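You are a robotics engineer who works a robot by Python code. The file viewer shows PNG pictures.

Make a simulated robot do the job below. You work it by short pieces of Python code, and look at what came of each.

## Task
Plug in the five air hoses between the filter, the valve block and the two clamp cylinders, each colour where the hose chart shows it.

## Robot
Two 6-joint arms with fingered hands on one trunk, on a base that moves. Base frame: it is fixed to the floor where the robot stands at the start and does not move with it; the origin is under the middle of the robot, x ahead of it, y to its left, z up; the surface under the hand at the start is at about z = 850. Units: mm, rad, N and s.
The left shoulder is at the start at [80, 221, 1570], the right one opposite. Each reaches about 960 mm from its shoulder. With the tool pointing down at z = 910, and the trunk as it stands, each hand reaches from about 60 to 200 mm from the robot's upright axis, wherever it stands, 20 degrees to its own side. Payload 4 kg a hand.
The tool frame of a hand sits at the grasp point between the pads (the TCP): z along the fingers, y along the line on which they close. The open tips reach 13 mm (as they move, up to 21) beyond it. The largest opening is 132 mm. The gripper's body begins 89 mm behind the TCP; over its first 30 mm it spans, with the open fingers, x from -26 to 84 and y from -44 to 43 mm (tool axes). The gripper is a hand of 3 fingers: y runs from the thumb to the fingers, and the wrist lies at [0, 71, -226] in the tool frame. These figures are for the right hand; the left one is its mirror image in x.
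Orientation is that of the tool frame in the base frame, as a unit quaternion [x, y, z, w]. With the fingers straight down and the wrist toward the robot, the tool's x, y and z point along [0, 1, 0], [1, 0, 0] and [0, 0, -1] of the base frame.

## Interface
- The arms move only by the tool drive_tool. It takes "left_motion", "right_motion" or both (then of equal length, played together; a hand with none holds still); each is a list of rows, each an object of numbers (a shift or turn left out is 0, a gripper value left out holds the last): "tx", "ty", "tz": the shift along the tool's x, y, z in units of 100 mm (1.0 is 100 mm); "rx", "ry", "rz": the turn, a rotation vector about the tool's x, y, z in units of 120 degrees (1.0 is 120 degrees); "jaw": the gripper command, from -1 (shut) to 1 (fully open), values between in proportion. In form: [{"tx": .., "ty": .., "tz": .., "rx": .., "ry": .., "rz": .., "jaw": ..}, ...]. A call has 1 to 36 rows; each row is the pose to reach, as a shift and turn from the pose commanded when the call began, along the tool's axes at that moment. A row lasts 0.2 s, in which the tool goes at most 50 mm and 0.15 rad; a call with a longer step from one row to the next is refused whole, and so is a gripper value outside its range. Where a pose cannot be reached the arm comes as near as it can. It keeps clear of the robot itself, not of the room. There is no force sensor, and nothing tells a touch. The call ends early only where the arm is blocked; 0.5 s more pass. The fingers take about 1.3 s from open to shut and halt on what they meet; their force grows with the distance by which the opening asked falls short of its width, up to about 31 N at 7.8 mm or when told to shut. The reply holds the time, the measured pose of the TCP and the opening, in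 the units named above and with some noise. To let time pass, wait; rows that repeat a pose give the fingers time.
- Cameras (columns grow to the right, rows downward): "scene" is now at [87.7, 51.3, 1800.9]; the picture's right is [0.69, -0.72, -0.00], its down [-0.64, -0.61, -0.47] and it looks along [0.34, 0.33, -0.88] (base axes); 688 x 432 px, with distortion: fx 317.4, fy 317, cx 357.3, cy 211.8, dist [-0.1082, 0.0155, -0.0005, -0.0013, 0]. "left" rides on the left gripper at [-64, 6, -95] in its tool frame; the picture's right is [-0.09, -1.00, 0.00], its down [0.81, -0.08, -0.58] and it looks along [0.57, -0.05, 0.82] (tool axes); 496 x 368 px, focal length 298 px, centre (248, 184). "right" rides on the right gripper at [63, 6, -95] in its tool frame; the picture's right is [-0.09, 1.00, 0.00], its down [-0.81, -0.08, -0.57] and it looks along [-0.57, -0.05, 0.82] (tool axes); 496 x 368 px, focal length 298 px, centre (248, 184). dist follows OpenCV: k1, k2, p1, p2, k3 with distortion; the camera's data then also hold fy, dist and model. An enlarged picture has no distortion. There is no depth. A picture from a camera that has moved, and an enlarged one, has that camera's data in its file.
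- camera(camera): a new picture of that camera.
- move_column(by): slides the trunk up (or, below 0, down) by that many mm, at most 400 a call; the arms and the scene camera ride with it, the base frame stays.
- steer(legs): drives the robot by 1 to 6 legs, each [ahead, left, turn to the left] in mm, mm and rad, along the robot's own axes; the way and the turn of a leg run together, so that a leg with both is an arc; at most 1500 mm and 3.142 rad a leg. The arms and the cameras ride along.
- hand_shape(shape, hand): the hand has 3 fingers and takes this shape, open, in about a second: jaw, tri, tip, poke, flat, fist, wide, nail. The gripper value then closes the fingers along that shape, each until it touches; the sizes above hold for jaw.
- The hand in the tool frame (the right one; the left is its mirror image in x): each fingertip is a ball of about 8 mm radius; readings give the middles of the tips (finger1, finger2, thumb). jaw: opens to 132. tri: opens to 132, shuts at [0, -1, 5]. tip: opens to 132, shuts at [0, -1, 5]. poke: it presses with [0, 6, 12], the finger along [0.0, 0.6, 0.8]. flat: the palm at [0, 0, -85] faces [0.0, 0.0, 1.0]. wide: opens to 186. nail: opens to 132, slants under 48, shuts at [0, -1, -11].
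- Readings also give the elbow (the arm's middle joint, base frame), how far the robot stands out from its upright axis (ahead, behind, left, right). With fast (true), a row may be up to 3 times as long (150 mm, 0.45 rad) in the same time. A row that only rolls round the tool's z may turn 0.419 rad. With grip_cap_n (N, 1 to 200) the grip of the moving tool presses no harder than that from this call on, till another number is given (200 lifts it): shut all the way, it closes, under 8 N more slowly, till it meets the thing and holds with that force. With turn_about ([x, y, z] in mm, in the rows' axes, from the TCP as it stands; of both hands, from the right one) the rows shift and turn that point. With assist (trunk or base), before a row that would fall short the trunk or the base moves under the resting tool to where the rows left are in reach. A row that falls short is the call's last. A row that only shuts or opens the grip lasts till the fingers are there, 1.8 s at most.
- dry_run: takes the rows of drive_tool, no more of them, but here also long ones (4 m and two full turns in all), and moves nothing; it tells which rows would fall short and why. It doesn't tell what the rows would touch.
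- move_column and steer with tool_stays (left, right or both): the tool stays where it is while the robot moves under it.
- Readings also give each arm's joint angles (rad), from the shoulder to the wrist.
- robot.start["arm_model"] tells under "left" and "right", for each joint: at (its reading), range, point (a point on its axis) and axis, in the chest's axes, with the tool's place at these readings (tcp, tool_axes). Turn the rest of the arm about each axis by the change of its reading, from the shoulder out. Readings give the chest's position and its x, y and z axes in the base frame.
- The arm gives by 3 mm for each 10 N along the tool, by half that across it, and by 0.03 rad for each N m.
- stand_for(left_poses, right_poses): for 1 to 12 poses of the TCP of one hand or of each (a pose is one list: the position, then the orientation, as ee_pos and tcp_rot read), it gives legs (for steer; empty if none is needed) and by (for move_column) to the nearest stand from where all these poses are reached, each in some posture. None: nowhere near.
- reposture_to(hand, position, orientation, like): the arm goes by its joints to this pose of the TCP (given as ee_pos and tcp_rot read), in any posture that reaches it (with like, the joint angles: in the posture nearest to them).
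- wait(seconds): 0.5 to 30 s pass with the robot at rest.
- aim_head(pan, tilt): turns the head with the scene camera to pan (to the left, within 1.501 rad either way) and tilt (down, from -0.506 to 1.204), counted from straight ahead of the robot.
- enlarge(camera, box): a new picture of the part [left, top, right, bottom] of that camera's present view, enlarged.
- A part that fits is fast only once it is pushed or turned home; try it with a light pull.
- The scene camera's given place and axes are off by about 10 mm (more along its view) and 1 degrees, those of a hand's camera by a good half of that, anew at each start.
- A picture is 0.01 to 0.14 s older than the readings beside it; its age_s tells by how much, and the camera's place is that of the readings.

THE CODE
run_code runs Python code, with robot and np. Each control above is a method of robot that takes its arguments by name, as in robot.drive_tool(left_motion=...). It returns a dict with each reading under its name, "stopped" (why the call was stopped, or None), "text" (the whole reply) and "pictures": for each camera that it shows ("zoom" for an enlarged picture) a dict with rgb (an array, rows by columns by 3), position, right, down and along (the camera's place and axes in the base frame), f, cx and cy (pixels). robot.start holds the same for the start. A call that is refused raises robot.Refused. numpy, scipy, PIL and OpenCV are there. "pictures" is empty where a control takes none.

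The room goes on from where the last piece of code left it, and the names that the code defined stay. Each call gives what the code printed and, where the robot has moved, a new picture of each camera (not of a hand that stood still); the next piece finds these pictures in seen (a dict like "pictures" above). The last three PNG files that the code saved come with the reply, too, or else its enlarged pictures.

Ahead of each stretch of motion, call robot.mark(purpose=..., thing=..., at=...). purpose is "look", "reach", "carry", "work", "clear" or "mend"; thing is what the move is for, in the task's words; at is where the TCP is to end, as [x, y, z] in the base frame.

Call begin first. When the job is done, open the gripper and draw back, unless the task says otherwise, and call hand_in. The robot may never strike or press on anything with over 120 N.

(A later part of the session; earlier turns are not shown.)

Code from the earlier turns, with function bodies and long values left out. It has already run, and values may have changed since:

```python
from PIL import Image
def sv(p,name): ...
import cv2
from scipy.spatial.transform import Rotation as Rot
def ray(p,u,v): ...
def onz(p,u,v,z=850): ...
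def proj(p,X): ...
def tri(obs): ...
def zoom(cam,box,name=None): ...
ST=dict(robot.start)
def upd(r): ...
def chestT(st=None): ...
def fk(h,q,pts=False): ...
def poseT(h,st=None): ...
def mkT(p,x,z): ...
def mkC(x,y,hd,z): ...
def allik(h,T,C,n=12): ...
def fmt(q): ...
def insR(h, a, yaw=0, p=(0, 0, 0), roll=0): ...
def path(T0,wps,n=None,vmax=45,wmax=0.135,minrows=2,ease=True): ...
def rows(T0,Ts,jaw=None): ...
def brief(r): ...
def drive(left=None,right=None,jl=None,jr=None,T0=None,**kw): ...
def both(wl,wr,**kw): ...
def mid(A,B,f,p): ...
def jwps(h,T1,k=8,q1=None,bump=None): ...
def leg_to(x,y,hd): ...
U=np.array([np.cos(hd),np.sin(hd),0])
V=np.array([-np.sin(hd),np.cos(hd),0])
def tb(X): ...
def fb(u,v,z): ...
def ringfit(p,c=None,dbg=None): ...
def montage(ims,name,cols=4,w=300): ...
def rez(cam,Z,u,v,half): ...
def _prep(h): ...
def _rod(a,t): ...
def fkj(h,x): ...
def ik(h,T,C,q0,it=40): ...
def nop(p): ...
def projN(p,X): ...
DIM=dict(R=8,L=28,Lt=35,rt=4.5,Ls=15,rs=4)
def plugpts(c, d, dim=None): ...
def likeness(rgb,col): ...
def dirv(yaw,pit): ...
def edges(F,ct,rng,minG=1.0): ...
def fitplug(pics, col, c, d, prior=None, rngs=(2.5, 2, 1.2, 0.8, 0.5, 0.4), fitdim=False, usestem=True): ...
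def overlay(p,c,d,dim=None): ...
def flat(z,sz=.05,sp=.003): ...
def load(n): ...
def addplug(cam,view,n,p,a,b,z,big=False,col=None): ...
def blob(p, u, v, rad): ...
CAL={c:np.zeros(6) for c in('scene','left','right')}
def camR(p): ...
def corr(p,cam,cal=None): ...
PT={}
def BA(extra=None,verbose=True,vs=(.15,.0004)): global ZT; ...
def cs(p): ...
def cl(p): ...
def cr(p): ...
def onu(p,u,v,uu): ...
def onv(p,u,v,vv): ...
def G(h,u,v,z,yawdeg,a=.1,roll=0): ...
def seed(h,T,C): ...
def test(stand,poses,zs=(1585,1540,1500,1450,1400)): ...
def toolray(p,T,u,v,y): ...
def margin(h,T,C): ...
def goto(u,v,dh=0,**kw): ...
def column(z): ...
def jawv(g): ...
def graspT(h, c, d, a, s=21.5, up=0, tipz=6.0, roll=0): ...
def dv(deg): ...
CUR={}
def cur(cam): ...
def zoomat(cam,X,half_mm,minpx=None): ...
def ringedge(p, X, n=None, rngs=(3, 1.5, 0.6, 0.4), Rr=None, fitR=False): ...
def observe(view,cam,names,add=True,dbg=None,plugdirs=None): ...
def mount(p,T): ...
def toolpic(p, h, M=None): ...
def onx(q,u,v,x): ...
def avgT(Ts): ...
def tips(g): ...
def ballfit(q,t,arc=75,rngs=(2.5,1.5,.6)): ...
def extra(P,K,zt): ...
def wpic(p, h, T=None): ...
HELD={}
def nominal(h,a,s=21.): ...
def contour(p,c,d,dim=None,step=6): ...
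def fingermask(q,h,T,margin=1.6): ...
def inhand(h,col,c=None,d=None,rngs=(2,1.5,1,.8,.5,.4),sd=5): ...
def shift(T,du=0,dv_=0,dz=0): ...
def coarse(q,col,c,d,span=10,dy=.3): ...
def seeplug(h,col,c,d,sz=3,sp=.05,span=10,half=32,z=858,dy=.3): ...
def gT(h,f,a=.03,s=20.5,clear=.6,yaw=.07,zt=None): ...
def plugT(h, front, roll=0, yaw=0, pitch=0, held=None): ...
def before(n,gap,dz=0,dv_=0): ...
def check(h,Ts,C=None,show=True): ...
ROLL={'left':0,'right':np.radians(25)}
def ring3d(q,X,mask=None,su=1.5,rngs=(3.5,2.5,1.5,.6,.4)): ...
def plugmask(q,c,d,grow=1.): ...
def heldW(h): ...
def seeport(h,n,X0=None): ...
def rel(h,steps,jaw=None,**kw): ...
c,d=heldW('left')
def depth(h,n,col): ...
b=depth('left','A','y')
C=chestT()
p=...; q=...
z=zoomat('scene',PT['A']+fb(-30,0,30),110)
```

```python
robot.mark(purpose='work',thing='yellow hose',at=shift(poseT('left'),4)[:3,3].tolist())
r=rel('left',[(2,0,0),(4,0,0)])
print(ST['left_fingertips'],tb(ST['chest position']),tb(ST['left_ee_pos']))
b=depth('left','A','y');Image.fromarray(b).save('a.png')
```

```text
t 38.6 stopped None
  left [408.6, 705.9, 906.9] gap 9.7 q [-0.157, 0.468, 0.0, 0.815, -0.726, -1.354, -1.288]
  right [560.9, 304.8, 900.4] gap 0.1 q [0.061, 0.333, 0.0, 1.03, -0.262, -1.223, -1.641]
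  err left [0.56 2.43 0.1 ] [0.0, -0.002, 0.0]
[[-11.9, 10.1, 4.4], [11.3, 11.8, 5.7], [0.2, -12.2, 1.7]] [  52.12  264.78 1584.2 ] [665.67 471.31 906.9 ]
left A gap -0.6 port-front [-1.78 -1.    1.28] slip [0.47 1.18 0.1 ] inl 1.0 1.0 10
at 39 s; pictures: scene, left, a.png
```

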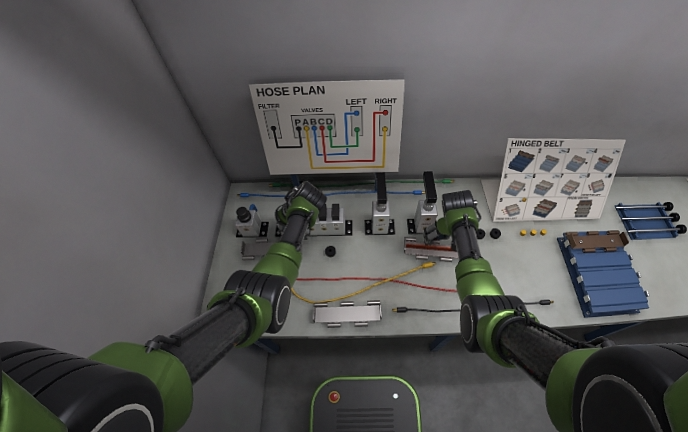

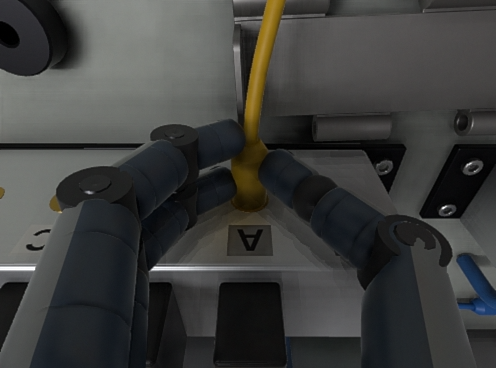

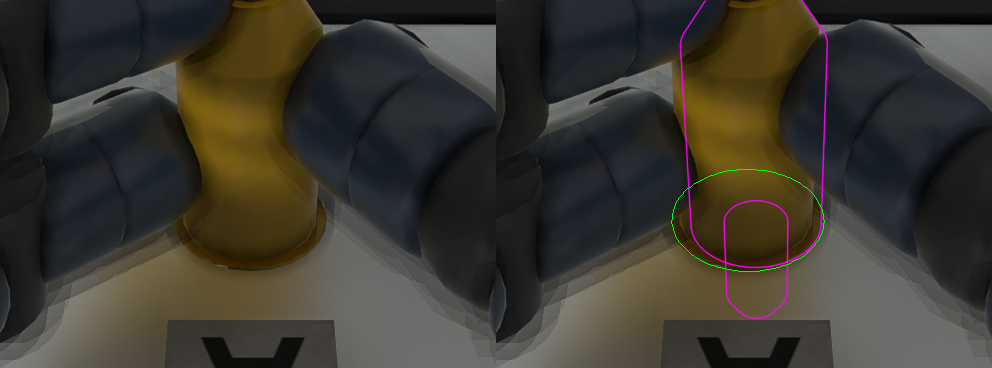

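```python
robot.mark(purpose='work',thing='yellow hose',at=poseT('left')[:3,3].tolist())
p0=zoom('left',[205,160,295,227])
r=rel('left',[(-4,0,0),(-8,0,0),(-11,0,0)])
print(ST['left_fingertips'],tb(ST['chest position']),tb(ST['left_ee_pos']))
p1=zoom('left',[205,160,295,227]);Image.fromarray(np.hstack([p0['rgb'],p1['rgb']]).astype(np.uint8)).save('a.png')
```

```text
t 39.9 stopped None
  left [408.3, 704.3, 909.3] gap 9.6 q [-0.159, 0.429, 0.0, 0.888, -0.724, -1.367, -1.295]
  right [563.1, 307.9, 899.2] gap 0.1 q [0.061, 0.325, 0.0, 1.044, -0.26, -1.229, -1.642]
  err left [9.7  2.99 2.4 ] [-0.002, 0.014, 0.002]
[[-11.9, 10.1, 4.4], [11.3, 11.8, 5.7], [0.2, -12.2, 1.7]] [  57.    263.42 1584.2 ] [664.73 469.98 909.3 ]
at 40 s; pictures: scene, a.png
```

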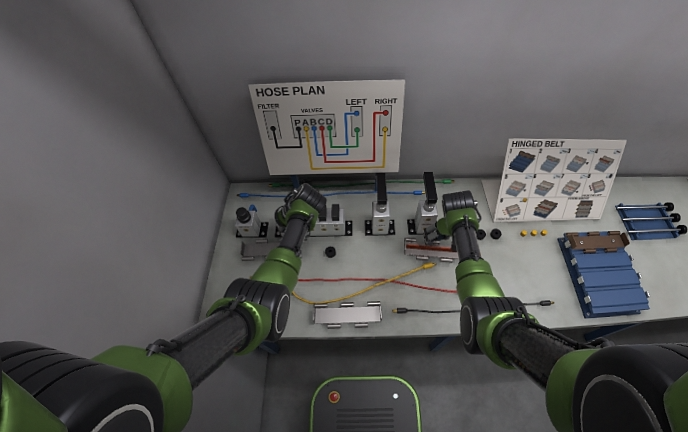

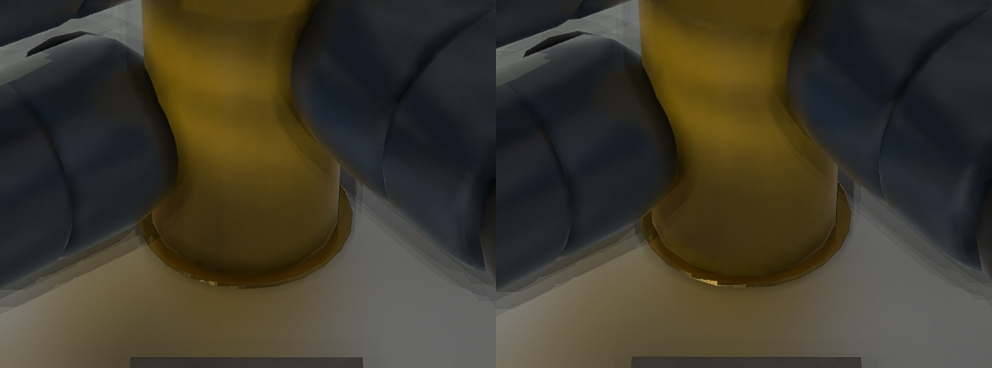

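```python
cur('scene');S=cs(CUR['scene'])
c0=onz(S,432,266.5,858);print(tb(c0))
fy=seeplug('scene','y',c0,dv(-72),sz=.05,sp=.003,half=40)
f1=seeplug('scene','r',onz(S,254,277,858),dv(89),sz=.05,sp=.003,half=40)
montage([fy['im'],f1['im']],'a.png',2,500)
z=zoom('scene',[215,215,505,335],'b.png')
```

```text
[563.35  37.7  858.  ]
scene y at [568.78  37.41 857.99] yaw -78.3 pitch -0.2 inl 0.64
scene r at [528.86 608.19 858.  ] yaw 61.6 pitch 0.0 inl 0.43
at 40 s; pictures: a.png, b.png
```

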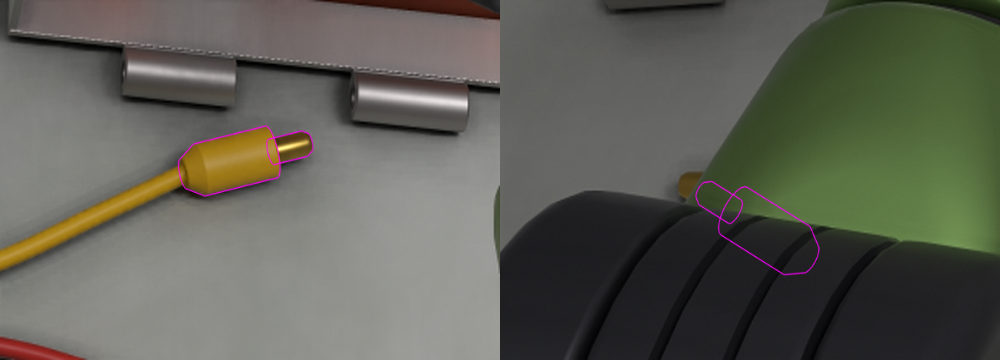

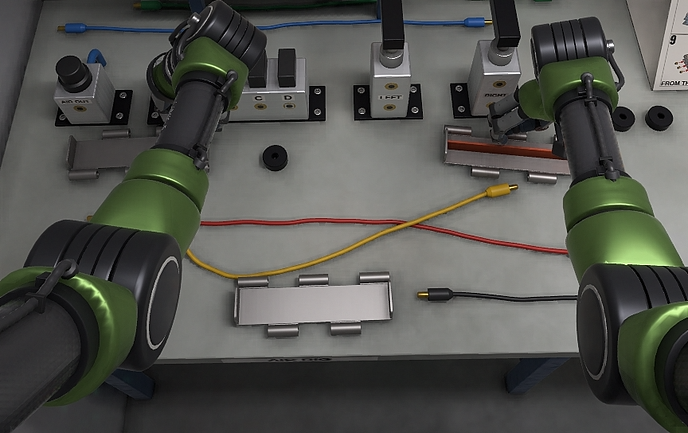

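```python
def jpath(h,Ta,Tb,k=6,qa=None,qb=None):
    C=chestT()
    if qa is None: qa,_=ik(h,Ta,C,ST[h+'_joint angles'])
    if qb is None:
        qb,e=ik(h,Tb,C,seed(h,Tb,C))
        if e>1:print('IK err',h,e)
    return [C@fk(h,qa+(qb-qa)*f) for f in np.linspace(0,1,k+1)[1:-1]]+[Tb]
robot.mark(purpose='clear',thing='yellow hose',at=shift(poseT('left'),0,0,0)[:3,3].tolist())
r=rel('left',[(4,0,0),(4,0,0)],jaw=[None,jawv(26)])
A0=poseT('left');B0=poseT('right')
frE1=dict(c=PT['prE1'],d=dv(89))
TL=shift(gT('left',frE1,a=.05),0,0,26)
TR=shift(gT('right',dict(c=fb(568.8,37.4,858),d=dv(-74)),a=.03,s=55,yaw=0),-4,0,24)
A1=shift(A0,-6,0,28);A2=shift(A0,-40,8,50);B1=shift(B0,-12,0,30)
wl=[A1,A2]+jpath('left',A2,TL);wr=[B1]+jpath('right',B1,TR)
for w in(wl,wr):print([tb(t[:3,3]).round().tolist() for t in w])
pl,pr=both(wl,wr,vmax=40,wmax=.13);check('left',pl);check('right',pr)
```

```text
t 41.2 stopped None
  left [407.0, 706.0, 909.2] gap 26.9 q [-0.157, 0.443, 0.0, 0.862, -0.726, -1.363, -1.295]
  right [561.0, 305.8, 899.1] gap 0.1 q [0.061, 0.328, 0.0, 1.037, -0.26, -1.227, -1.642]
  err left [-4.94  0.03 -0.1 ] [0.001, -0.004, -0.002]
[[658.0, 472.0, 937.0], [624.0, 480.0, 959.0], [617.0, 495.0, 943.0], [609.0, 513.0, 928.0], [597.0, 532.0, 916.0], [581.0, 553.0, 905.0], [561.0, 574.0, 896.0], [536.0, 593.0, 889.0]]
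[[625.0, 44.0, 929.0], [622.0, 67.0, 921.0], [616.0, 83.0, 912.0], [606.0, 92.0, 902.0], [592.0, 96.0, 894.0], [573.0, 95.0, 889.0], [549.0, 90.0, 888.0]]
left n 16 maxerr 0.0 elbow 0.94 wrist -1.95 -1.42 roll -1.44 -0.28
right n 16 maxerr 0.0 elbow 0.88 wrist -1.96 -1.29 roll -1.66 -0.12
at 41 s; pictures: scene, left
```

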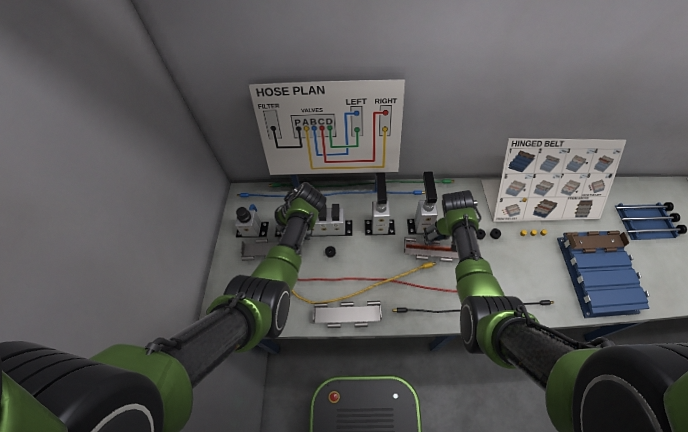

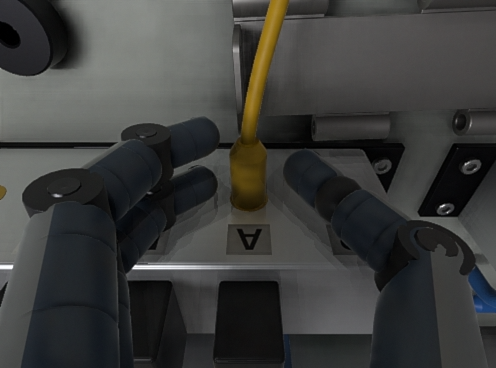

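```python
wl=[A1,mid(A0,TL,.1,fb(625,482,958)),mid(A0,TL,.55,fb(570,545,935)),TL]
wr=[mid(B0,TR,.05,fb(628,45,928)),mid(B0,TR,.55,fb(582,70,925)),TR]
pl,pr=both(wl,wr,vmax=40,wmax=.13);check('left',pl);check('right',pr)
robot.mark(purpose='mend',thing='yellow hose',at=TR[:3,3].tolist())
n=len(pl)
r=drive(pl,pr,jawv(28),[None]*2+[jawv(28)]*(n-2))
fy=seeplug('right','y',fy['c'],fy['d'],span=5);f1=seeplug('left','r',PT['prE1'],dv(89),span=5)
Image.fromarray(np.hstack([f1['im'],fy['im']])).save('a.png')
```

```text
left n 15 maxerr 0.0 elbow 0.94 wrist -1.97 -1.42 roll -1.35 -0.28
right n 15 maxerr 0.0 elbow 0.88 wrist -1.97 -1.31 roll -1.62 -0.12
t 45.2 stopped None
  left [239.8, 762.1, 887.4] gap 28.0 q [0.194, 0.335, 0.0, 0.965, -0.232, -1.96, -0.269]
  right [463.3, 313.1, 888.5] gap 27.5 q [-0.159, 0.374, 0.0, 0.911, -0.117, -1.97, -0.12]
  err left [ 0.19 -0.3  -1.62] [0.001, 0.0, -0.003]
  err right [1.65 2.   0.45] [-0.002, -0.004, -0.001]
right y at [569.89  35.53 856.13] yaw -78.8 pitch 0.3 inl 0.94
left r at [538.58 613.1  857.78] yaw 88.7 pitch 0.2 inl 0.99
at 45 s; pictures: scene, right, left, a.png
```

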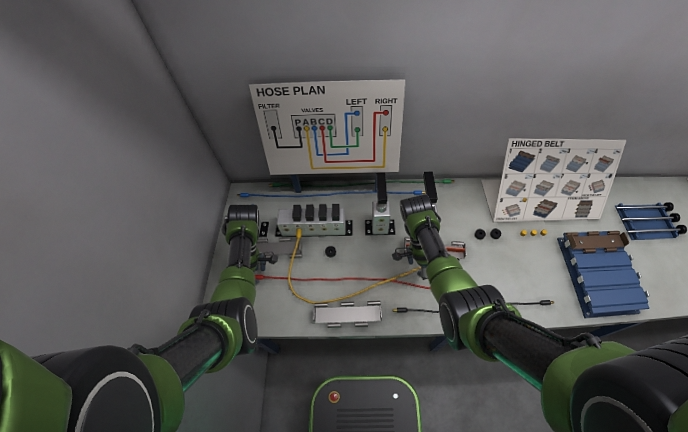

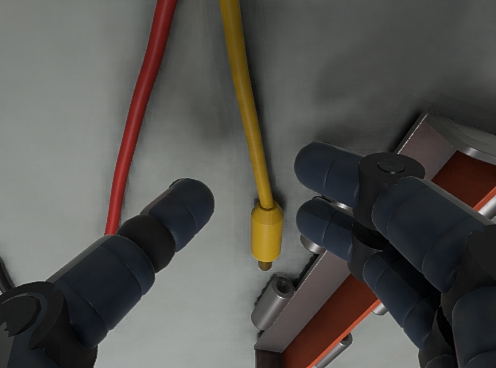

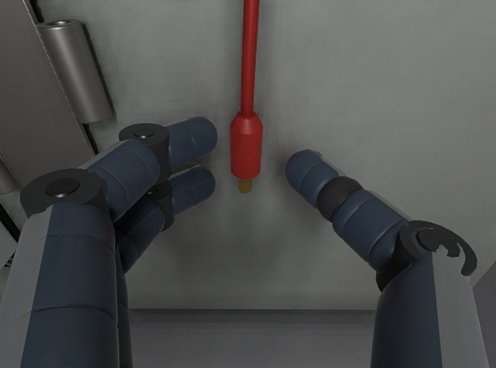

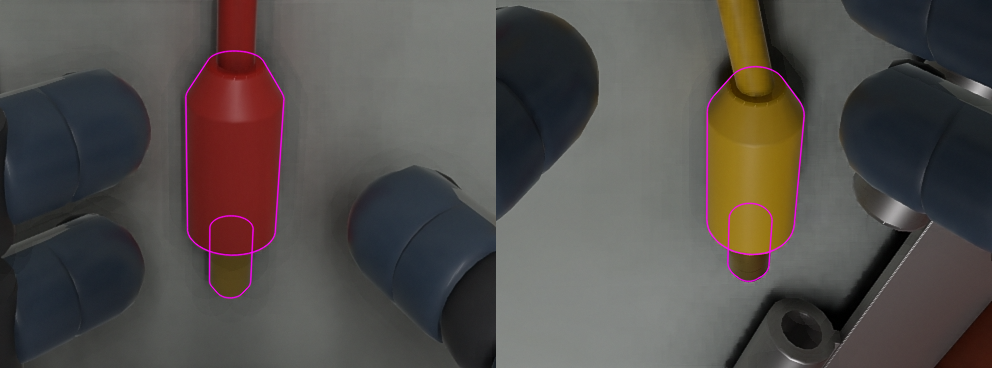

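```python
CAL['right'][2]-=1.8
q=wpic(CUR['right'],'right')
for px,z in(((265,200),858),((259,180),857),((250,140),856),((241,90),855)):print('hose',tb(onz(q,*px,z)))
for px in((300,240),(256,310),(270,283)):print('knuckle',tb(onz(q,*px,857)))
print('plate edge',tb(onz(q,425,116,858)),tb(onz(q,380,170,858)))
T=poseT('right')
for t in tips(28):print('tip',tb(T[:3,:3]@t+T[:3,3]))
print('red',[tb(onz(q,*px,853)).round().tolist() for px in((113,230),(125,150),(165,5))])
```

```text
hose [561.49  70.85 858.  ]
hose [556.46  80.89 857.  ]
hose [548.66  99.37 856.  ]
hose [541.36 118.83 855.  ]
knuckle [585.94  46.99 857.  ]
knuckle [577.   -22.93 857.  ]
knuckle [579.19   7.52 857.  ]
plate edge [612.43 123.52 858.  ] [606.69  96.97 858.  ]
tip [569.52 108.92 883.15]
tip [576.16  85.87 883.97]
tip [529.59  84.96 884.45]
red [[488.0, 31.0, 853.0], [497.0, 83.0, 853.0], [512.0, 141.0, 853.0]]
at 45 s; pictures: none, as the robot has not moved
```

```python
T1=G('right',551.5,95,876,-70,a=.03);T2=G('right',551,95,864.5,-70,a=.03);T3=G('right',524,101,864.5,-68,a=.03)
T4=G('right',531,97,879,-65,a=.03);T5=G('right',540,74,884,-58,a=.03)
pr=path(poseT('right'),[T1,T2],n=4)+path(T2,[T3],n=4)+path(T3,[T4,T5],n=4);check('right',pr)
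jw=[jawv(g) for g in[20,16,15,15,15,15,15,15,18,24,27,27]]
robot.mark(purpose='mend',thing='yellow hose',at=T5[:3,3].tolist())
r=drive(right=pr,jr=jw)
```

```text
right n 12 maxerr 0.0 elbow 0.71 wrist -1.94 -1.84 roll -0.4 -0.13
t 48.4 stopped None
  left [240.3, 760.1, 888.7] gap 28.0 q [0.192, 0.335, 0.0, 0.963, -0.23, -1.962, -0.267]
  right [460.2, 292.1, 884.1] gap 26.7 q [-0.161, 0.314, 0.0, 0.984, -0.295, -1.937, -0.407]
  err right [ 0.21 -0.27  0.1 ] [0.005, 0.005, -0.0]
at 48 s; pictures: scene, right
```

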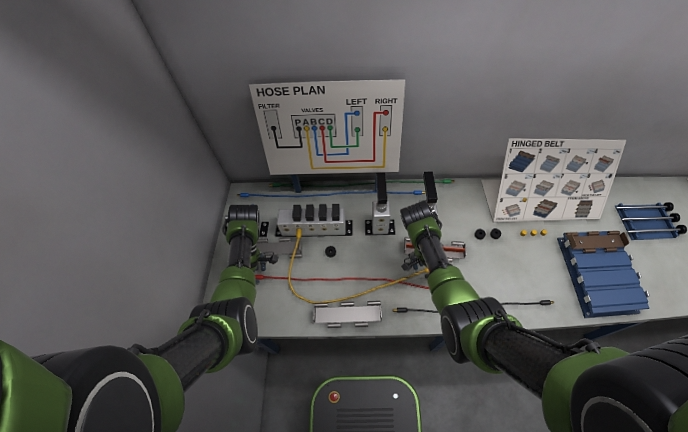

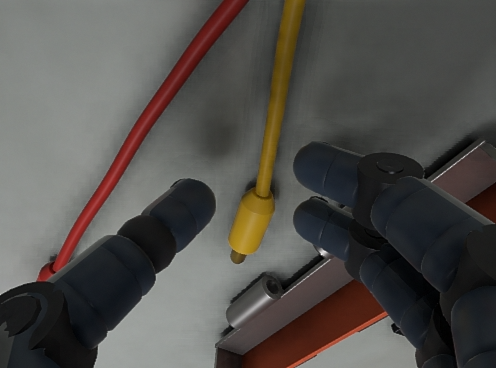

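```python
q=wpic(CUR['right'] if False else cur('right'),'right');a_=onz(q,243,246,858);b_=onz(q,263,197,858);d_=(a_-b_)/np.linalg.norm(a_-b_)
fy=seeplug('right','y',a_,d_,span=5);Image.fromarray(fy['im']).save('a.png')
TR=gT('right',fy,a=.04,s=21,clear=1.0);print(tb(TR[:3,3]))
for t in tips(24):print('tip',tb(TR[:3,:3]@t+TR[:3,3]))
```

```text
right y at [555.99  31.96 858.49] yaw -78.5 pitch 0.2 inl 0.98
[551.48  52.65 865.01]
tip [567.61  69.35 859.54]
tip [574.    46.23 860.5 ]
tip [531.28  46.9  861.02]
at 48 s; pictures: a.png
```

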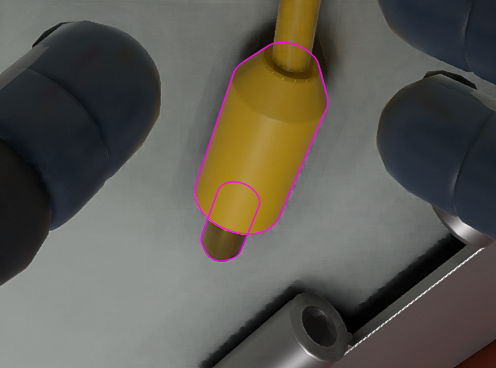

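```python
def intool(h,f):
    T=poseT(h);c=T[:3,:3].T@(f['c']-T[:3,3]);d=T[:3,:3].T@f['d'];HELD[h]=(c,d);sg=1 if h=='left' else -1
    at=lambda x:c+d*(x-c[0])/d[0]
    low=min((T[:3,:3]@t+T[:3,3])[2]-R_ for t,R_ in zip(tips(ST[h+'_finger_gap']),(8,8,9.4)))
    print(h,'front',c,'yaw',round(d[1],3),'axis',at(sg*12)[1:],at(0)[1:],at(-sg*12)[1:],'tips over table: by plug',round(low-(min(f['c'][2],f['c'][2]-26*f['d'][2])-7.95),2),'tip z',round(low,2))
robot.mark(purpose='mend',thing='yellow hose',at=TR[:3,3].tolist())
Tm=shift(TR,-1,0,12)
r=drive(right=path(poseT('right'),[Tm,shift(TR,0,0,-.5)],n=5),jr=jawv(23))
fy=seeplug('right','y',fy['c'],fy['d'],span=2.5);intool('right',fy);Image.fromarray(fy['im']).save('a.png')
```

```text
t 49.8 stopped None
  left [240.4, 760.0, 888.8] gap 28.0 q [0.192, 0.335, 0.0, 0.965, -0.23, -1.962, -0.267]
  right [479.6, 277.1, 865.1] gap 22.5 q [-0.082, 0.394, 0.0, 0.806, -0.162, -1.871, -0.169]
  err right [ 0.27 -0.65  0.59] [-0.007, -0.003, 0.001]
right y at [556.04  31.45 858.42] yaw -78.6 pitch 0.1 inl 0.96
right front [-20.67  -1.08   7.58] yaw -0.07 axis [-0.46  7.22] [0.38 6.73] [1.23 6.24] tips over table: by plug 1.15 tip z 851.56
at 50 s; pictures: scene, right, a.png
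```

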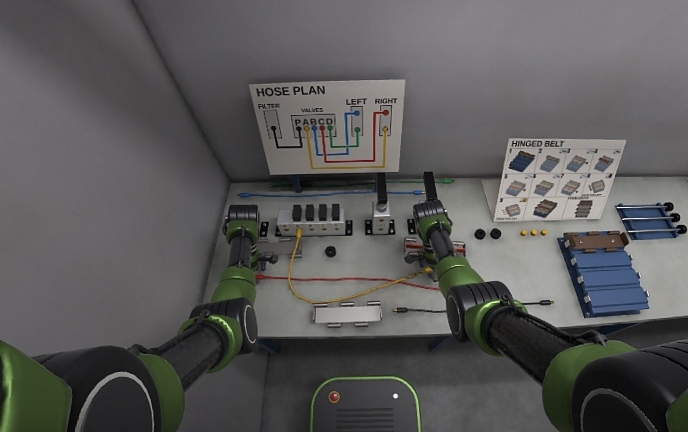

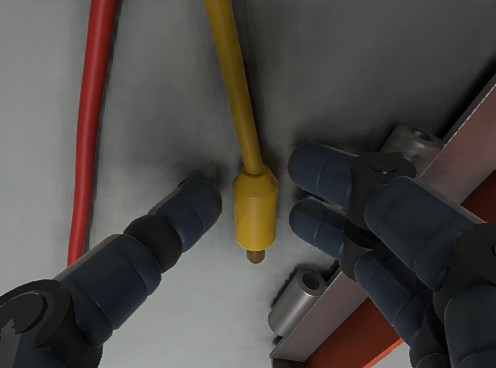

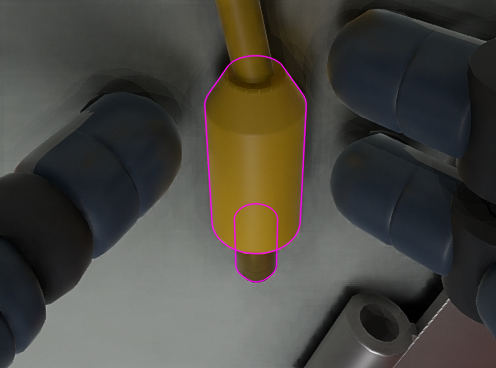

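```python
robot.mark(purpose='mend',thing='yellow hose',at=poseT('right')[:3,3].tolist())
r=rel('right',[(0,0,0)],jaw=-1)
print(ST['right_fingertips'])
b=inhand('right','y');Image.fromarray(b).save('a.png')
```

```text
t 51.1 stopped None
  left [240.6, 760.1, 888.8] gap 28.0 q [0.192, 0.335, 0.0, 0.965, -0.23, -1.962, -0.267]
  right [479.5, 277.2, 864.9] gap 8.6 q [-0.082, 0.394, 0.0, 0.806, -0.162, -1.871, -0.171]
  err right [-0.1  0.1 -0.2] [-0.0, 0.0, -0.001]
[[11.6, 11.4, 5.9], [-11.9, 12.6, 6.5], [0.7, -13.3, 3.6]]
right front [-21.23  -0.9    6.97] pitch a 0.038 yaw -0.071 axis at front finger/thumb/rear [-0.24  6.61] [0.62 6.15] [1.48 5.69] inl 0.92 50
at 51 s; pictures: scene, right, a.png
```

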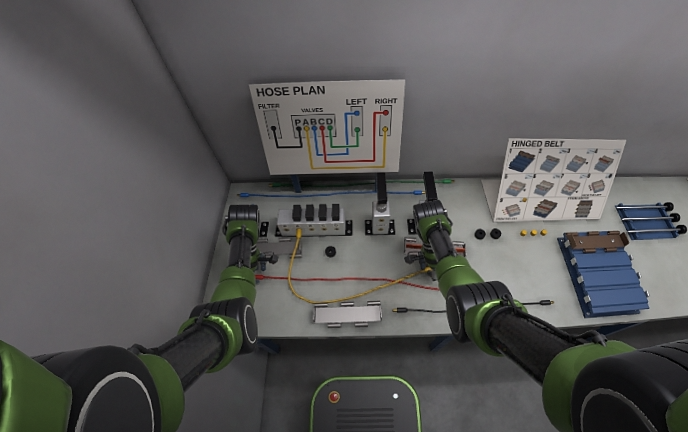

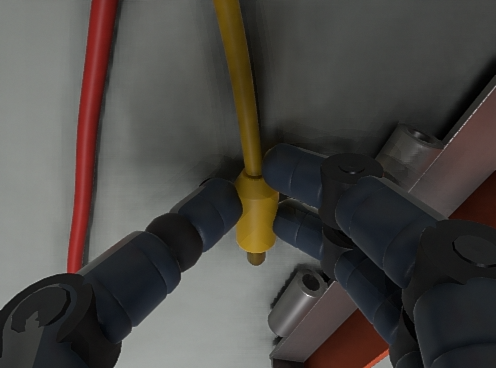

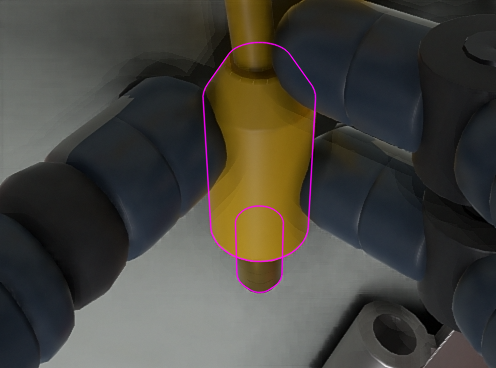

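```python
B0=poseT('right');TR=plugT('right',before('Rl',11,3),ROLL['right'])
B1=shift(B0,0,0,10)
wr=[mid(B0,TR,.2,fb(552,54,900)),mid(B0,TR,.7,fb(580,52,932)),mid(B0,TR,1,fb(625,46,922)),TR]
pr=[shift(B0,0,0,3)]+[B1]+path(B1,wr,vmax=30,wmax=.12);check('right',pr)
robot.mark(purpose='carry',thing='yellow hose',at=TR[:3,3].tolist())
r=drive(right=pr)
print(ST['right_fingertips'])
a=inhand('right','y');fp=seeport('right','Rl');Image.fromarray(np.hstack([a,fp['im']])).save('a.png')
```

```text
right n 17 maxerr 0.0 elbow 0.78 wrist -1.93 -1.25 roll -1.61 -0.17
t 55.0 stopped None
  left [240.4, 759.9, 888.8] gap 28.0 q [0.192, 0.335, 0.0, 0.967, -0.23, -1.962, -0.267]
  right [561.3, 308.1, 900.0] gap 8.9 q [0.051, 0.361, 0.0, 0.99, -0.269, -1.269, -1.595]
  err right [-0.73 -0.45  1.76] [-0.002, 0.001, 0.001]
[[11.9, 11.7, 5.0], [-11.9, 12.6, 6.5], [-0.3, -12.5, 3.0]]
right front [-22.11  -0.96   7.55] pitch a 0.012 yaw -0.089 axis at front finger/thumb/rear [-0.06  7.43] [1.01 7.29] [2.08 7.15] inl 0.84 43
right Rl port [685.86  47.78 891.3 ] vs map [-0.33 -1.55  1.37] inl 0.91 70 | port - tip [10.64 -1.28 -3.08] plug yaw,pitch -0.027 0.015
at 55 s; pictures: scene, right, a.png
```

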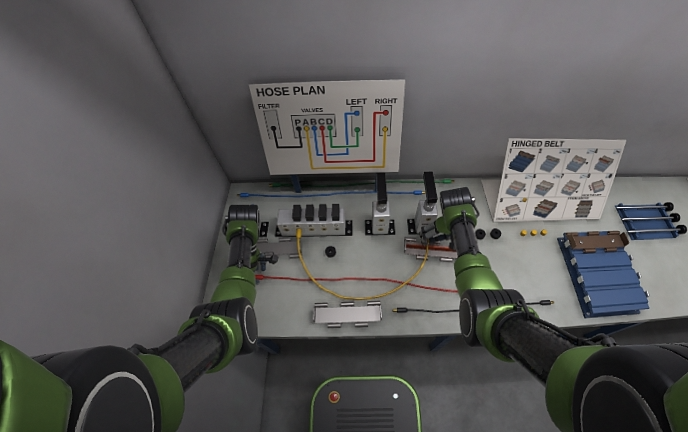

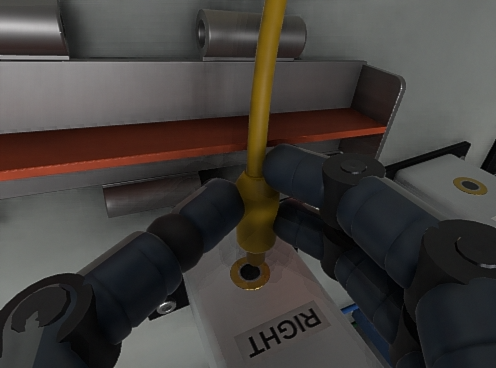

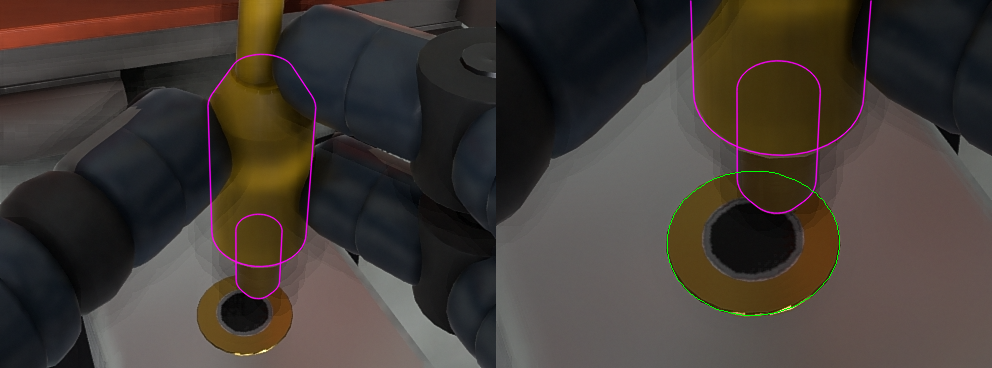

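```python
def alignT(h,fp,gap,k=.7):
    c,d=heldW(h)
    return plugT(h,fp['X']-U*(gap+DIM['Ls']),ROLL[h],yaw=(1-k)*np.arctan2(d@V,d@U),pitch=(1-k*.7)*d[2])
TR=alignT('right',fp,3)
robot.mark(purpose='carry',thing='yellow hose',at=TR[:3,3].tolist())
r=drive(right=path(poseT('right'),[TR],n=2))
a=inhand('right','y');fp=seeport('right','Rl',fp['X']);Image.fromarray(np.hstack([a,fp['im']])).save('a.png')
```

```text
t 56.0 stopped None
  left [240.5, 759.9, 888.9] gap 28.0 q [0.192, 0.335, 0.0, 0.967, -0.23, -1.962, -0.267]
  right [569.7, 310.7, 896.0] gap 8.9 q [0.054, 0.408, 0.0, 0.906, -0.272, -1.237, -1.607]
  err right [ 0.49  1.27 -1.31] [0.001, 0.005, 0.002]
right front [-21.98  -0.97   7.41] pitch a 0.016 yaw -0.087 axis at front finger/thumb/rear [-0.1   7.25] [0.94 7.05] [1.98 6.86] inl 0.85 47
right Rl port [685.72  48.57 890.88] vs map [-0.47 -0.77  0.95] inl 0.92 71 | port - tip [ 2.05 -0.05  0.9 ] plug yaw,pitch -0.004 -0.001
at 56 s; pictures: scene, right, a.png
```

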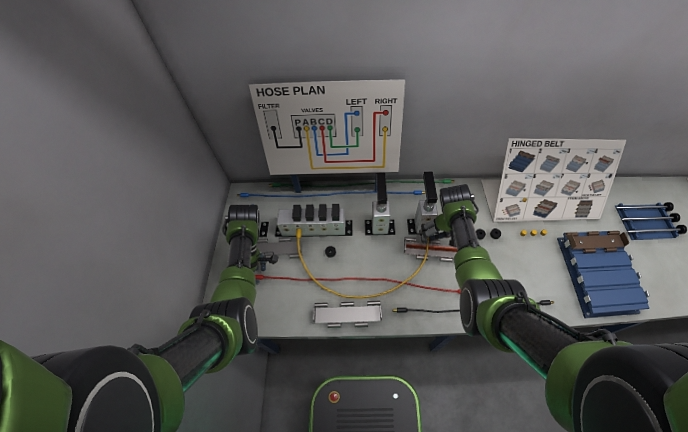

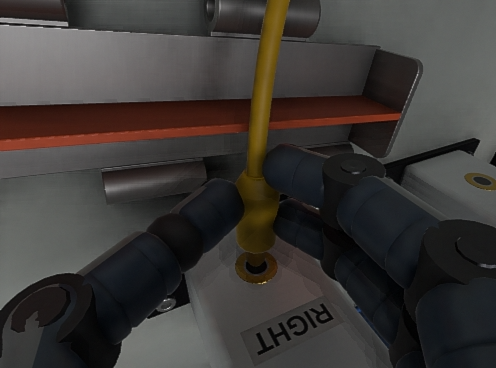

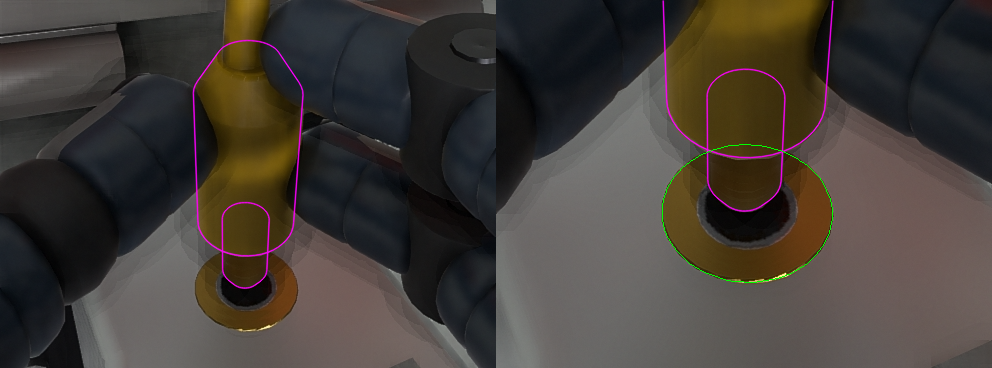

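```python
robot.mark(purpose='work',thing='yellow hose',at=shift(poseT('right'),16)[:3,3].tolist())
r=rel('right',[(2,0,.8),(5,0,.8),(8.5,0,.8),(12,0,.8)])
print(ST['right_fingertips'],tb(ST['chest position']))
b=depth('right','Rl','y');Image.fromarray(b).save('a.png')
```

```text
t 57.4 stopped None
  left [240.5, 759.8, 888.9] gap 28.0 q [0.19, 0.337, 0.0, 0.962, -0.23, -1.96, -0.267]
  right [579.6, 316.2, 896.0] gap 8.8 q [0.052, 0.456, 0.0, 0.831, -0.274, -1.211, -1.599]
  err right [-1.01  0.5  -0.8 ] [-0.002, -0.0, -0.0]
[[11.9, 11.7, 5.0], [-11.9, 12.6, 6.5], [-0.3, -12.5, 3.0]] [  54.38  264.18 1583.4 ]
right Rl gap 7.62 port-front [ 6.43 -0.43  1.08] slip [-0.14  0.03  0.35] inl 0.76 0.93 57
at 57 s; pictures: scene, right, a.png
```

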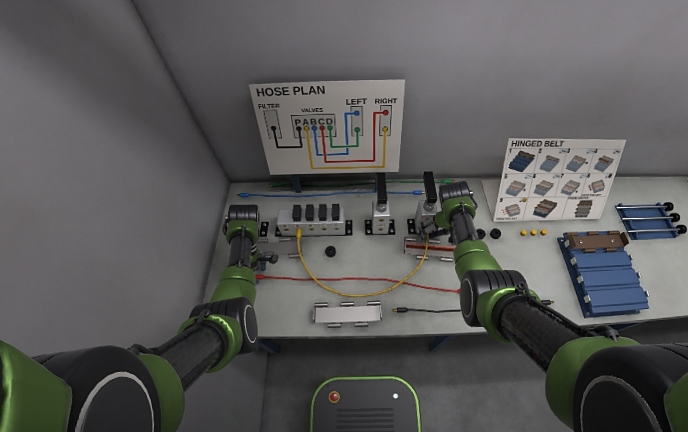

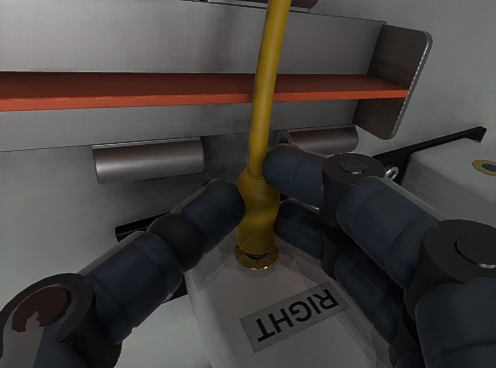

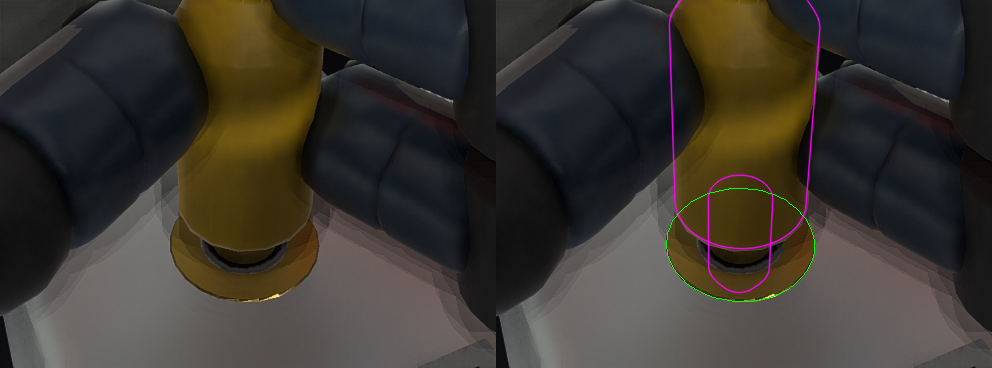

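```python
r=rel('right',[(3,0,0),(6,0,0),(9,0,0),(12,0,0)])
print(ST['right_fingertips'],tb(ST['chest position']),tb(ST['right_ee_pos']))
b=depth('right','Rl','y');Image.fromarray(b).save('a.png')
```

```text
t 58.7 stopped None
  left [239.8, 759.8, 889.2] gap 28.0 q [0.19, 0.34, 0.0, 0.956, -0.23, -1.958, -0.265]
  right [586.0, 316.9, 896.1] gap 8.8 q [0.052, 0.504, 0.0, 0.745, -0.278, -1.185, -1.595]
  err right [-4.51 -4.3   0.1 ] [0.002, 0.009, -0.0]
[[11.9, 11.7, 5.0], [-11.9, 12.6, 6.5], [-0.4, -11.6, 1.9]] [  52.5   264.16 1585.1 ] [664.76  43.76 896.1 ]
right Rl gap -0.54 port-front [-1.42  0.75  1.32] slip [ 0.8  -0.47  0.18] inl 0.79 1.0 13
at 59 s; pictures: scene, right, a.png
```

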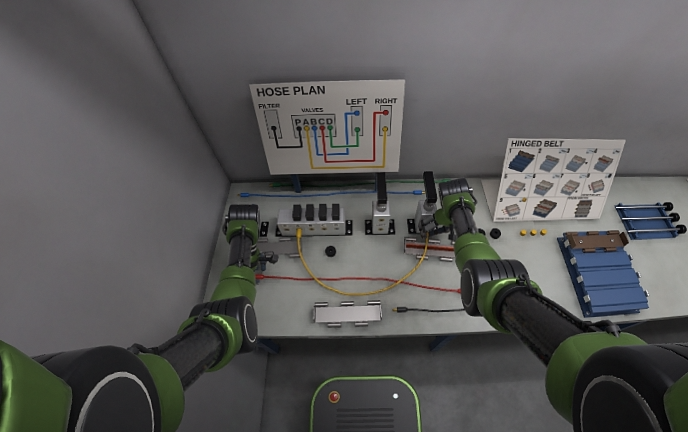

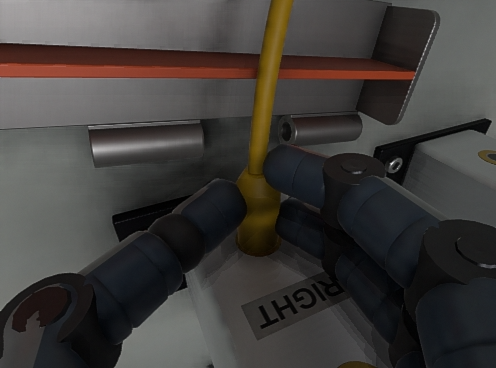

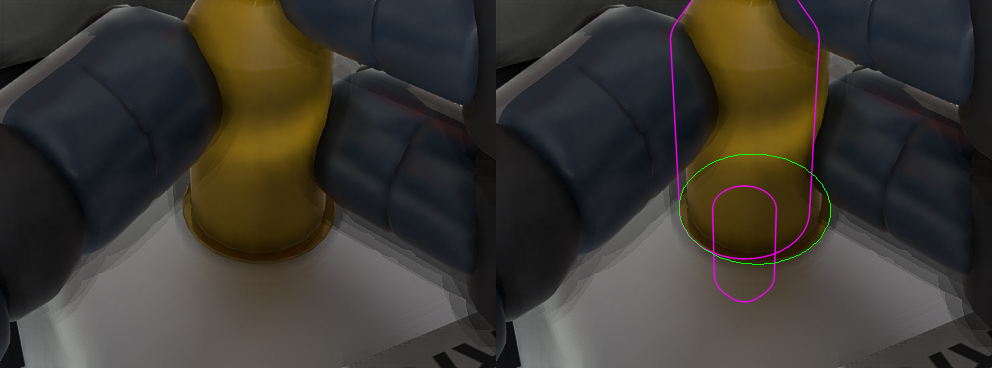

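```python
def tug(hs,back=10.5):
    u0={h:tb(ST[h+'_ee_pos'])[0] for h in hs};c0=tb(ST['chest position'])[0]
    r=drive(**{h:[shift(poseT(h),-x) for x in(4,8,back)] for h in hs})
    mv={h:round(float(tb(ST[h+'_ee_pos'])[0]-u0[h]),1) for h in hs};print('tool moved',mv,'chest',round(tb(ST['chest position'])[0]-c0,1))
    ims=[zoom(h,[205,160,295,227] if h=='left' else [212,205,302,272])['rgb'] for h in hs];Image.fromarray(np.hstack(ims).astype(np.uint8)).save('a.png')
    return mv
def letgo(hs,g=25,fwd=3.5):
    return drive(**{h:[shift(poseT(h),fwd)]*2 for h in hs},jl=[None,jawv(g)],jr=[None,jawv(g)])
robot.mark(purpose='work',thing='yellow hose',at=poseT('right')[:3,3].tolist())
mv=tug(['right'])
if mv['right']>-2.5:
    robot.mark(purpose='clear',thing='yellow hose',at=poseT('right')[:3,3].tolist())
    letgo(['right'])
f1=seeplug('left','r',f1['c'],f1['d'],span=5)
f2=seeplug('scene','r',PT['prE2'],dv(-95),sz=.05,sp=.003,half=40)
montage([f1['im'],f2['im']],'b.png',2,400)
```

```text
t 59.9 stopped None
  left [240.5, 760.9, 887.8] gap 28.0 q [0.192, 0.333, 0.0, 0.969, -0.23, -1.963, -0.267]
  right [585.9, 315.7, 896.9] gap 8.9 q [0.052, 0.466, 0.0, 0.819, -0.276, -1.204, -1.595]
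  err right [9.44 3.18 0.8 ] [0.0, -0.017, 0.0]
tool moved {'right': -0.6} chest 5.2
t 61.2 stopped None
  left [240.0, 760.6, 888.1] gap 28.0 q [0.192, 0.335, 0.0, 0.967, -0.23, -1.962, -0.267]
  right [586.5, 318.6, 896.7] gap 25.7 q [0.052, 0.48, 0.0, 0.794, -0.276, -1.197, -1.593]
  err right [-2.58  1.44 -0.2 ] [0.0, 0.006, 0.001]
left r at [537.95 612.78 858.21] yaw 88.8 pitch 0.2 inl 0.98
scene r at [471.41 -47.48 858.  ] yaw -119.9 pitch 0.0 inl 0.41
at 61 s; pictures: scene, right, a.png, b.png
```

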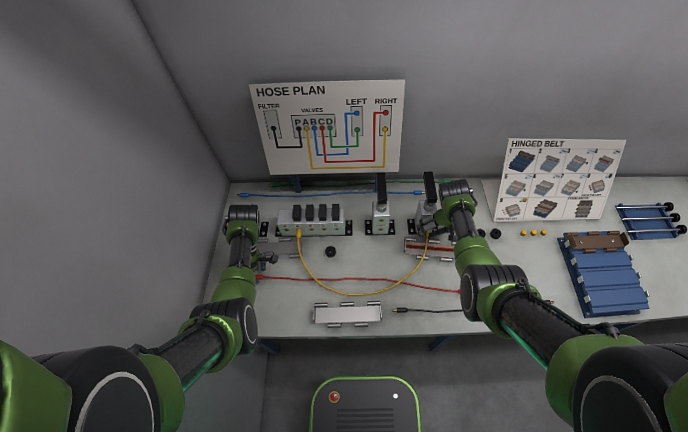

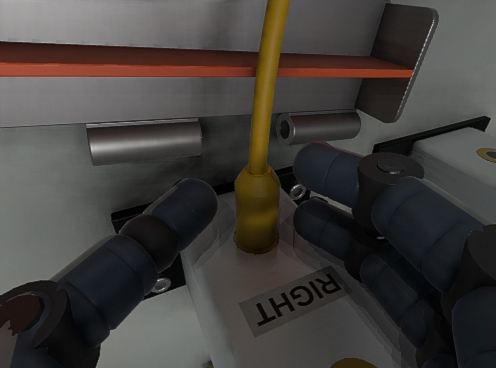

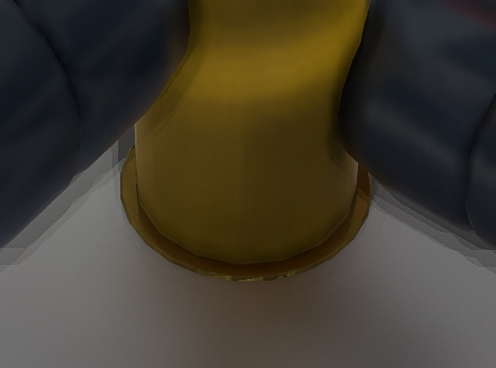

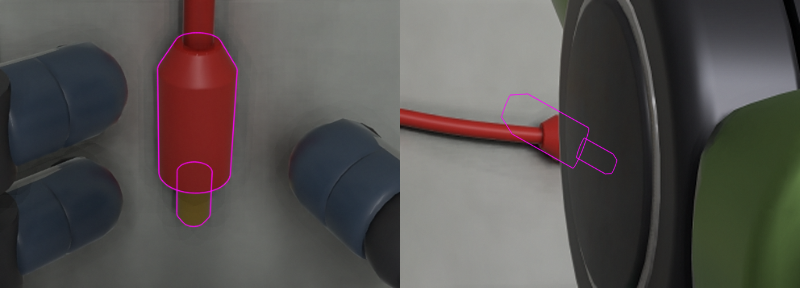

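```python
B0=poseT('right');f2=dict(c=PT['prE2']+fb(0,0,1.2),d=dv(-95.5))
for up in(0,15,20,25):
    T=shift(gT('right',f2,a=.04,s=21,clear=1),0,0,up);print(up,np.round(margin('right',T,chestT()),2))
for v in(345,380,300):
  for up in(0,20):
    T=G('left',520,v,865+up,86,a=.04);print('left',v,up,np.round(margin('left',T,chestT()),2))
TR=shift(gT('right',f2,a=.04,s=21,clear=1),0,0,18)
B1=B0.copy();B1[:3,3]+=-B0[:3,2]*24+fb(-6,0,0)
wr=[B1,mid(B0,TR,.15,fb(622,22,945)),mid(B0,TR,.62,fb(535,-20,925)),TR]
pr=path(B0,wr,vmax=40);check('right',pr)
print(robot.dry_run(right_motion=rows(B0,pr))['text']);Image.fromarray(np.zeros((8,8,3),np.uint8)).save('a.png')
```

```text
0 [ 1.1  -1.97  0.  ]
15 [ 1.17 -2.01  5.81]
20 [ 1.2  -2.01 12.33]
25 [ 1.22 -2.01 18.84]
left 345 0 [ 0.78 -1.87  0.  ]
left 345 20 [ 0.91 -1.96  0.  ]
left 380 0 [ 0.85 -1.9   0.  ]
left 380 20 [ 0.97 -1.98  0.  ]
left 300 0 [ 0.66 -1.81  0.01]
left 300 20 [ 0.81 -1.91  0.  ]
right n 15 maxerr 9.9 elbow 0.89 wrist -2.01 -1.27 roll -1.63 -0.16
right hand would fall short: row 13, 14, 15 (row 13: joint 5 at its end (1 is at the shoulder); short by 7.0 mm and 0.07 rad; no clear posture reaches the last pose from here; it does with the base 71.0 mm ahead and 71.0 to the left; it does with the tool turned by [0.244, -0.105, 0.0] rad about the base axes; with assist the robot looks for a place from which the rows are in reach)
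right fingertips at the last pose, as now bent (base frame): [[462.0, 176.0, 876.0], [471.0, 154.0, 877.0], [427.0, 148.0, 877.0]]
at 61 s; pictures: scene, a.png
```

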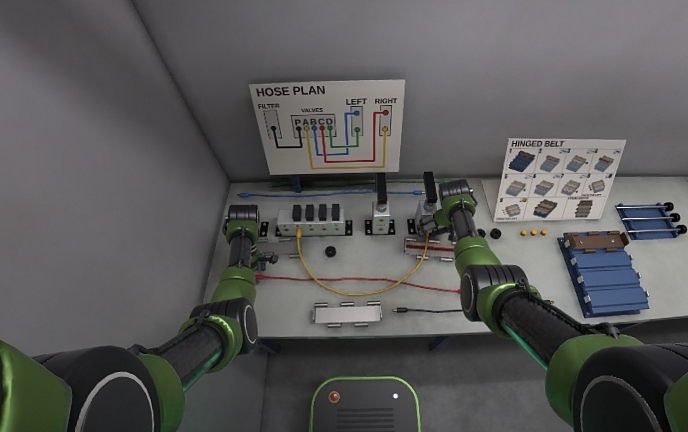

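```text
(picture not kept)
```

```python
def lean(h,T,ang):
    T=T.copy();T[:3,:3]=T[:3,:3]@Rot.from_rotvec([-ang,0,0]).as_matrix();return T
TR=lean('right',shift(gT('right',f2,a=.04,s=21,clear=1),0,0,20),.09);print(tb(TR[:3,2]),margin('right',TR,chestT()))
wr=[B1,mid(B0,TR,.15,fb(622,22,945)),mid(B0,TR,.62,fb(535,-20,925)),TR]
pr=path(B0,wr,vmax=40);Q=check('right',pr)
assert Q[:,5].min()>-2.0
robot.mark(purpose='reach',thing='red hose',at=TR[:3,3].tolist())
r=drive(right=pr,jr=jawv(26))
f2=seeplug('right','r',PT['prE2'],dv(-95),span=5);intool('right',f2);Image.fromarray(f2['im']).save('a.png')
```

```text
[ 0.09 -0.04 -1.  ] (np.float64(1.2939157134155153), np.float64(-1.9823710168124928), np.float64(1.5616494452384907e-05))
right n 15 maxerr 0.0 elbow 0.89 wrist -1.98 -1.27 roll -1.63 -0.17
t 64.7 stopped None
  left [240.0, 760.5, 888.1] gap 28.0 q [0.19, 0.337, 0.0, 0.962, -0.23, -1.96, -0.267]
  right [447.8, 158.5, 884.0] gap 25.8 q [0.19, 0.08, 0.0, 1.316, -0.143, -1.984, -0.175]
  err right [-0.48 -0.78 -0.47] [-0.001, -0.003, -0.004]
right r at [473.76 -64.17 858.21] yaw -96.1 pitch 0.7 inl 0.99
right front [-20.4   -1.29  26.69] yaw -0.087 axis [-0.55 26.5 ] [ 0.49 26.23] [ 1.54 25.95] tips over table: by plug 18.71 tip z 868.64
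at 65 s; pictures: scene, right, a.png
```

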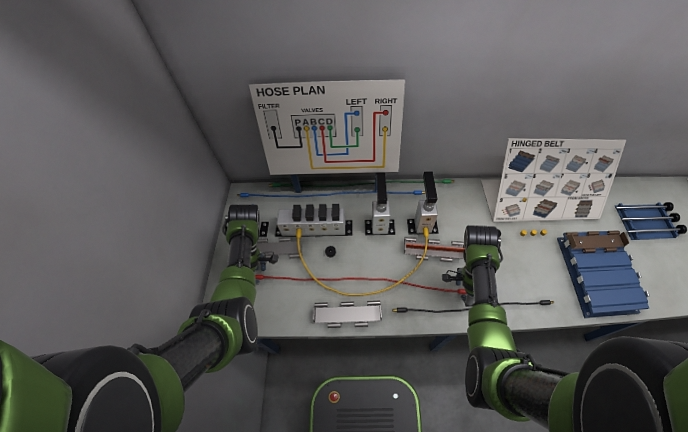

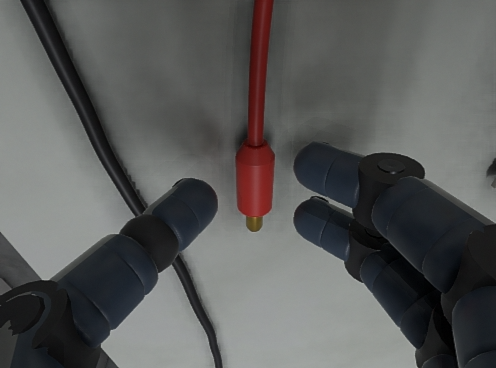

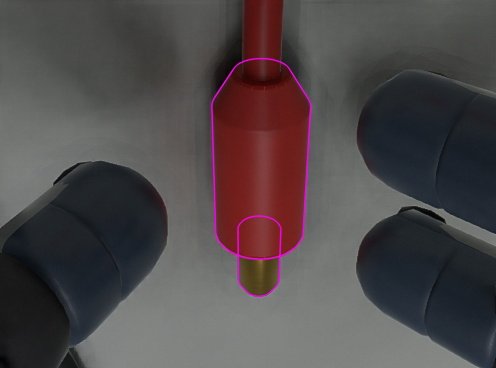

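```python
TR=gT('right',f2,a=.04,s=21,clear=1.1)
robot.mark(purpose='reach',thing='red hose',at=TR[:3,3].tolist())
pr=path(poseT('right'),[TR],n=3);check('right',pr)
r=drive(right=pr,jr=jawv(23))
f2=seeplug('right','r',f2['c'],f2['d'],span=2.5);intool('right',f2);Image.fromarray(f2['im']).save('a.png')
```

```text
right n 3 maxerr 0.0 elbow 1.1 wrist -1.98 -1.97 roll -0.16 -0.14
t 65.8 stopped None
  left [239.8, 758.8, 887.8] gap 28.0 q [0.192, 0.337, 0.0, 0.963, -0.23, -1.96, -0.267]
  right [450.5, 159.0, 864.7] gap 22.5 q [0.188, 0.176, 0.0, 1.117, -0.138, -1.976, -0.148]
  err right [ 0.14 -0.16 -0.13] [-0.001, 0.002, 0.001]
right r at [473.98 -64.17 858.66] yaw -96.8 pitch 0.4 inl 0.97
right front [-20.71  -1.     6.82] yaw -0.08 axis [-0.3   6.56] [0.67 6.2 ] [1.63 5.84] tips over table: by plug 0.76 tip z 851.27
at 66 s; pictures: scene, right, a.png
```

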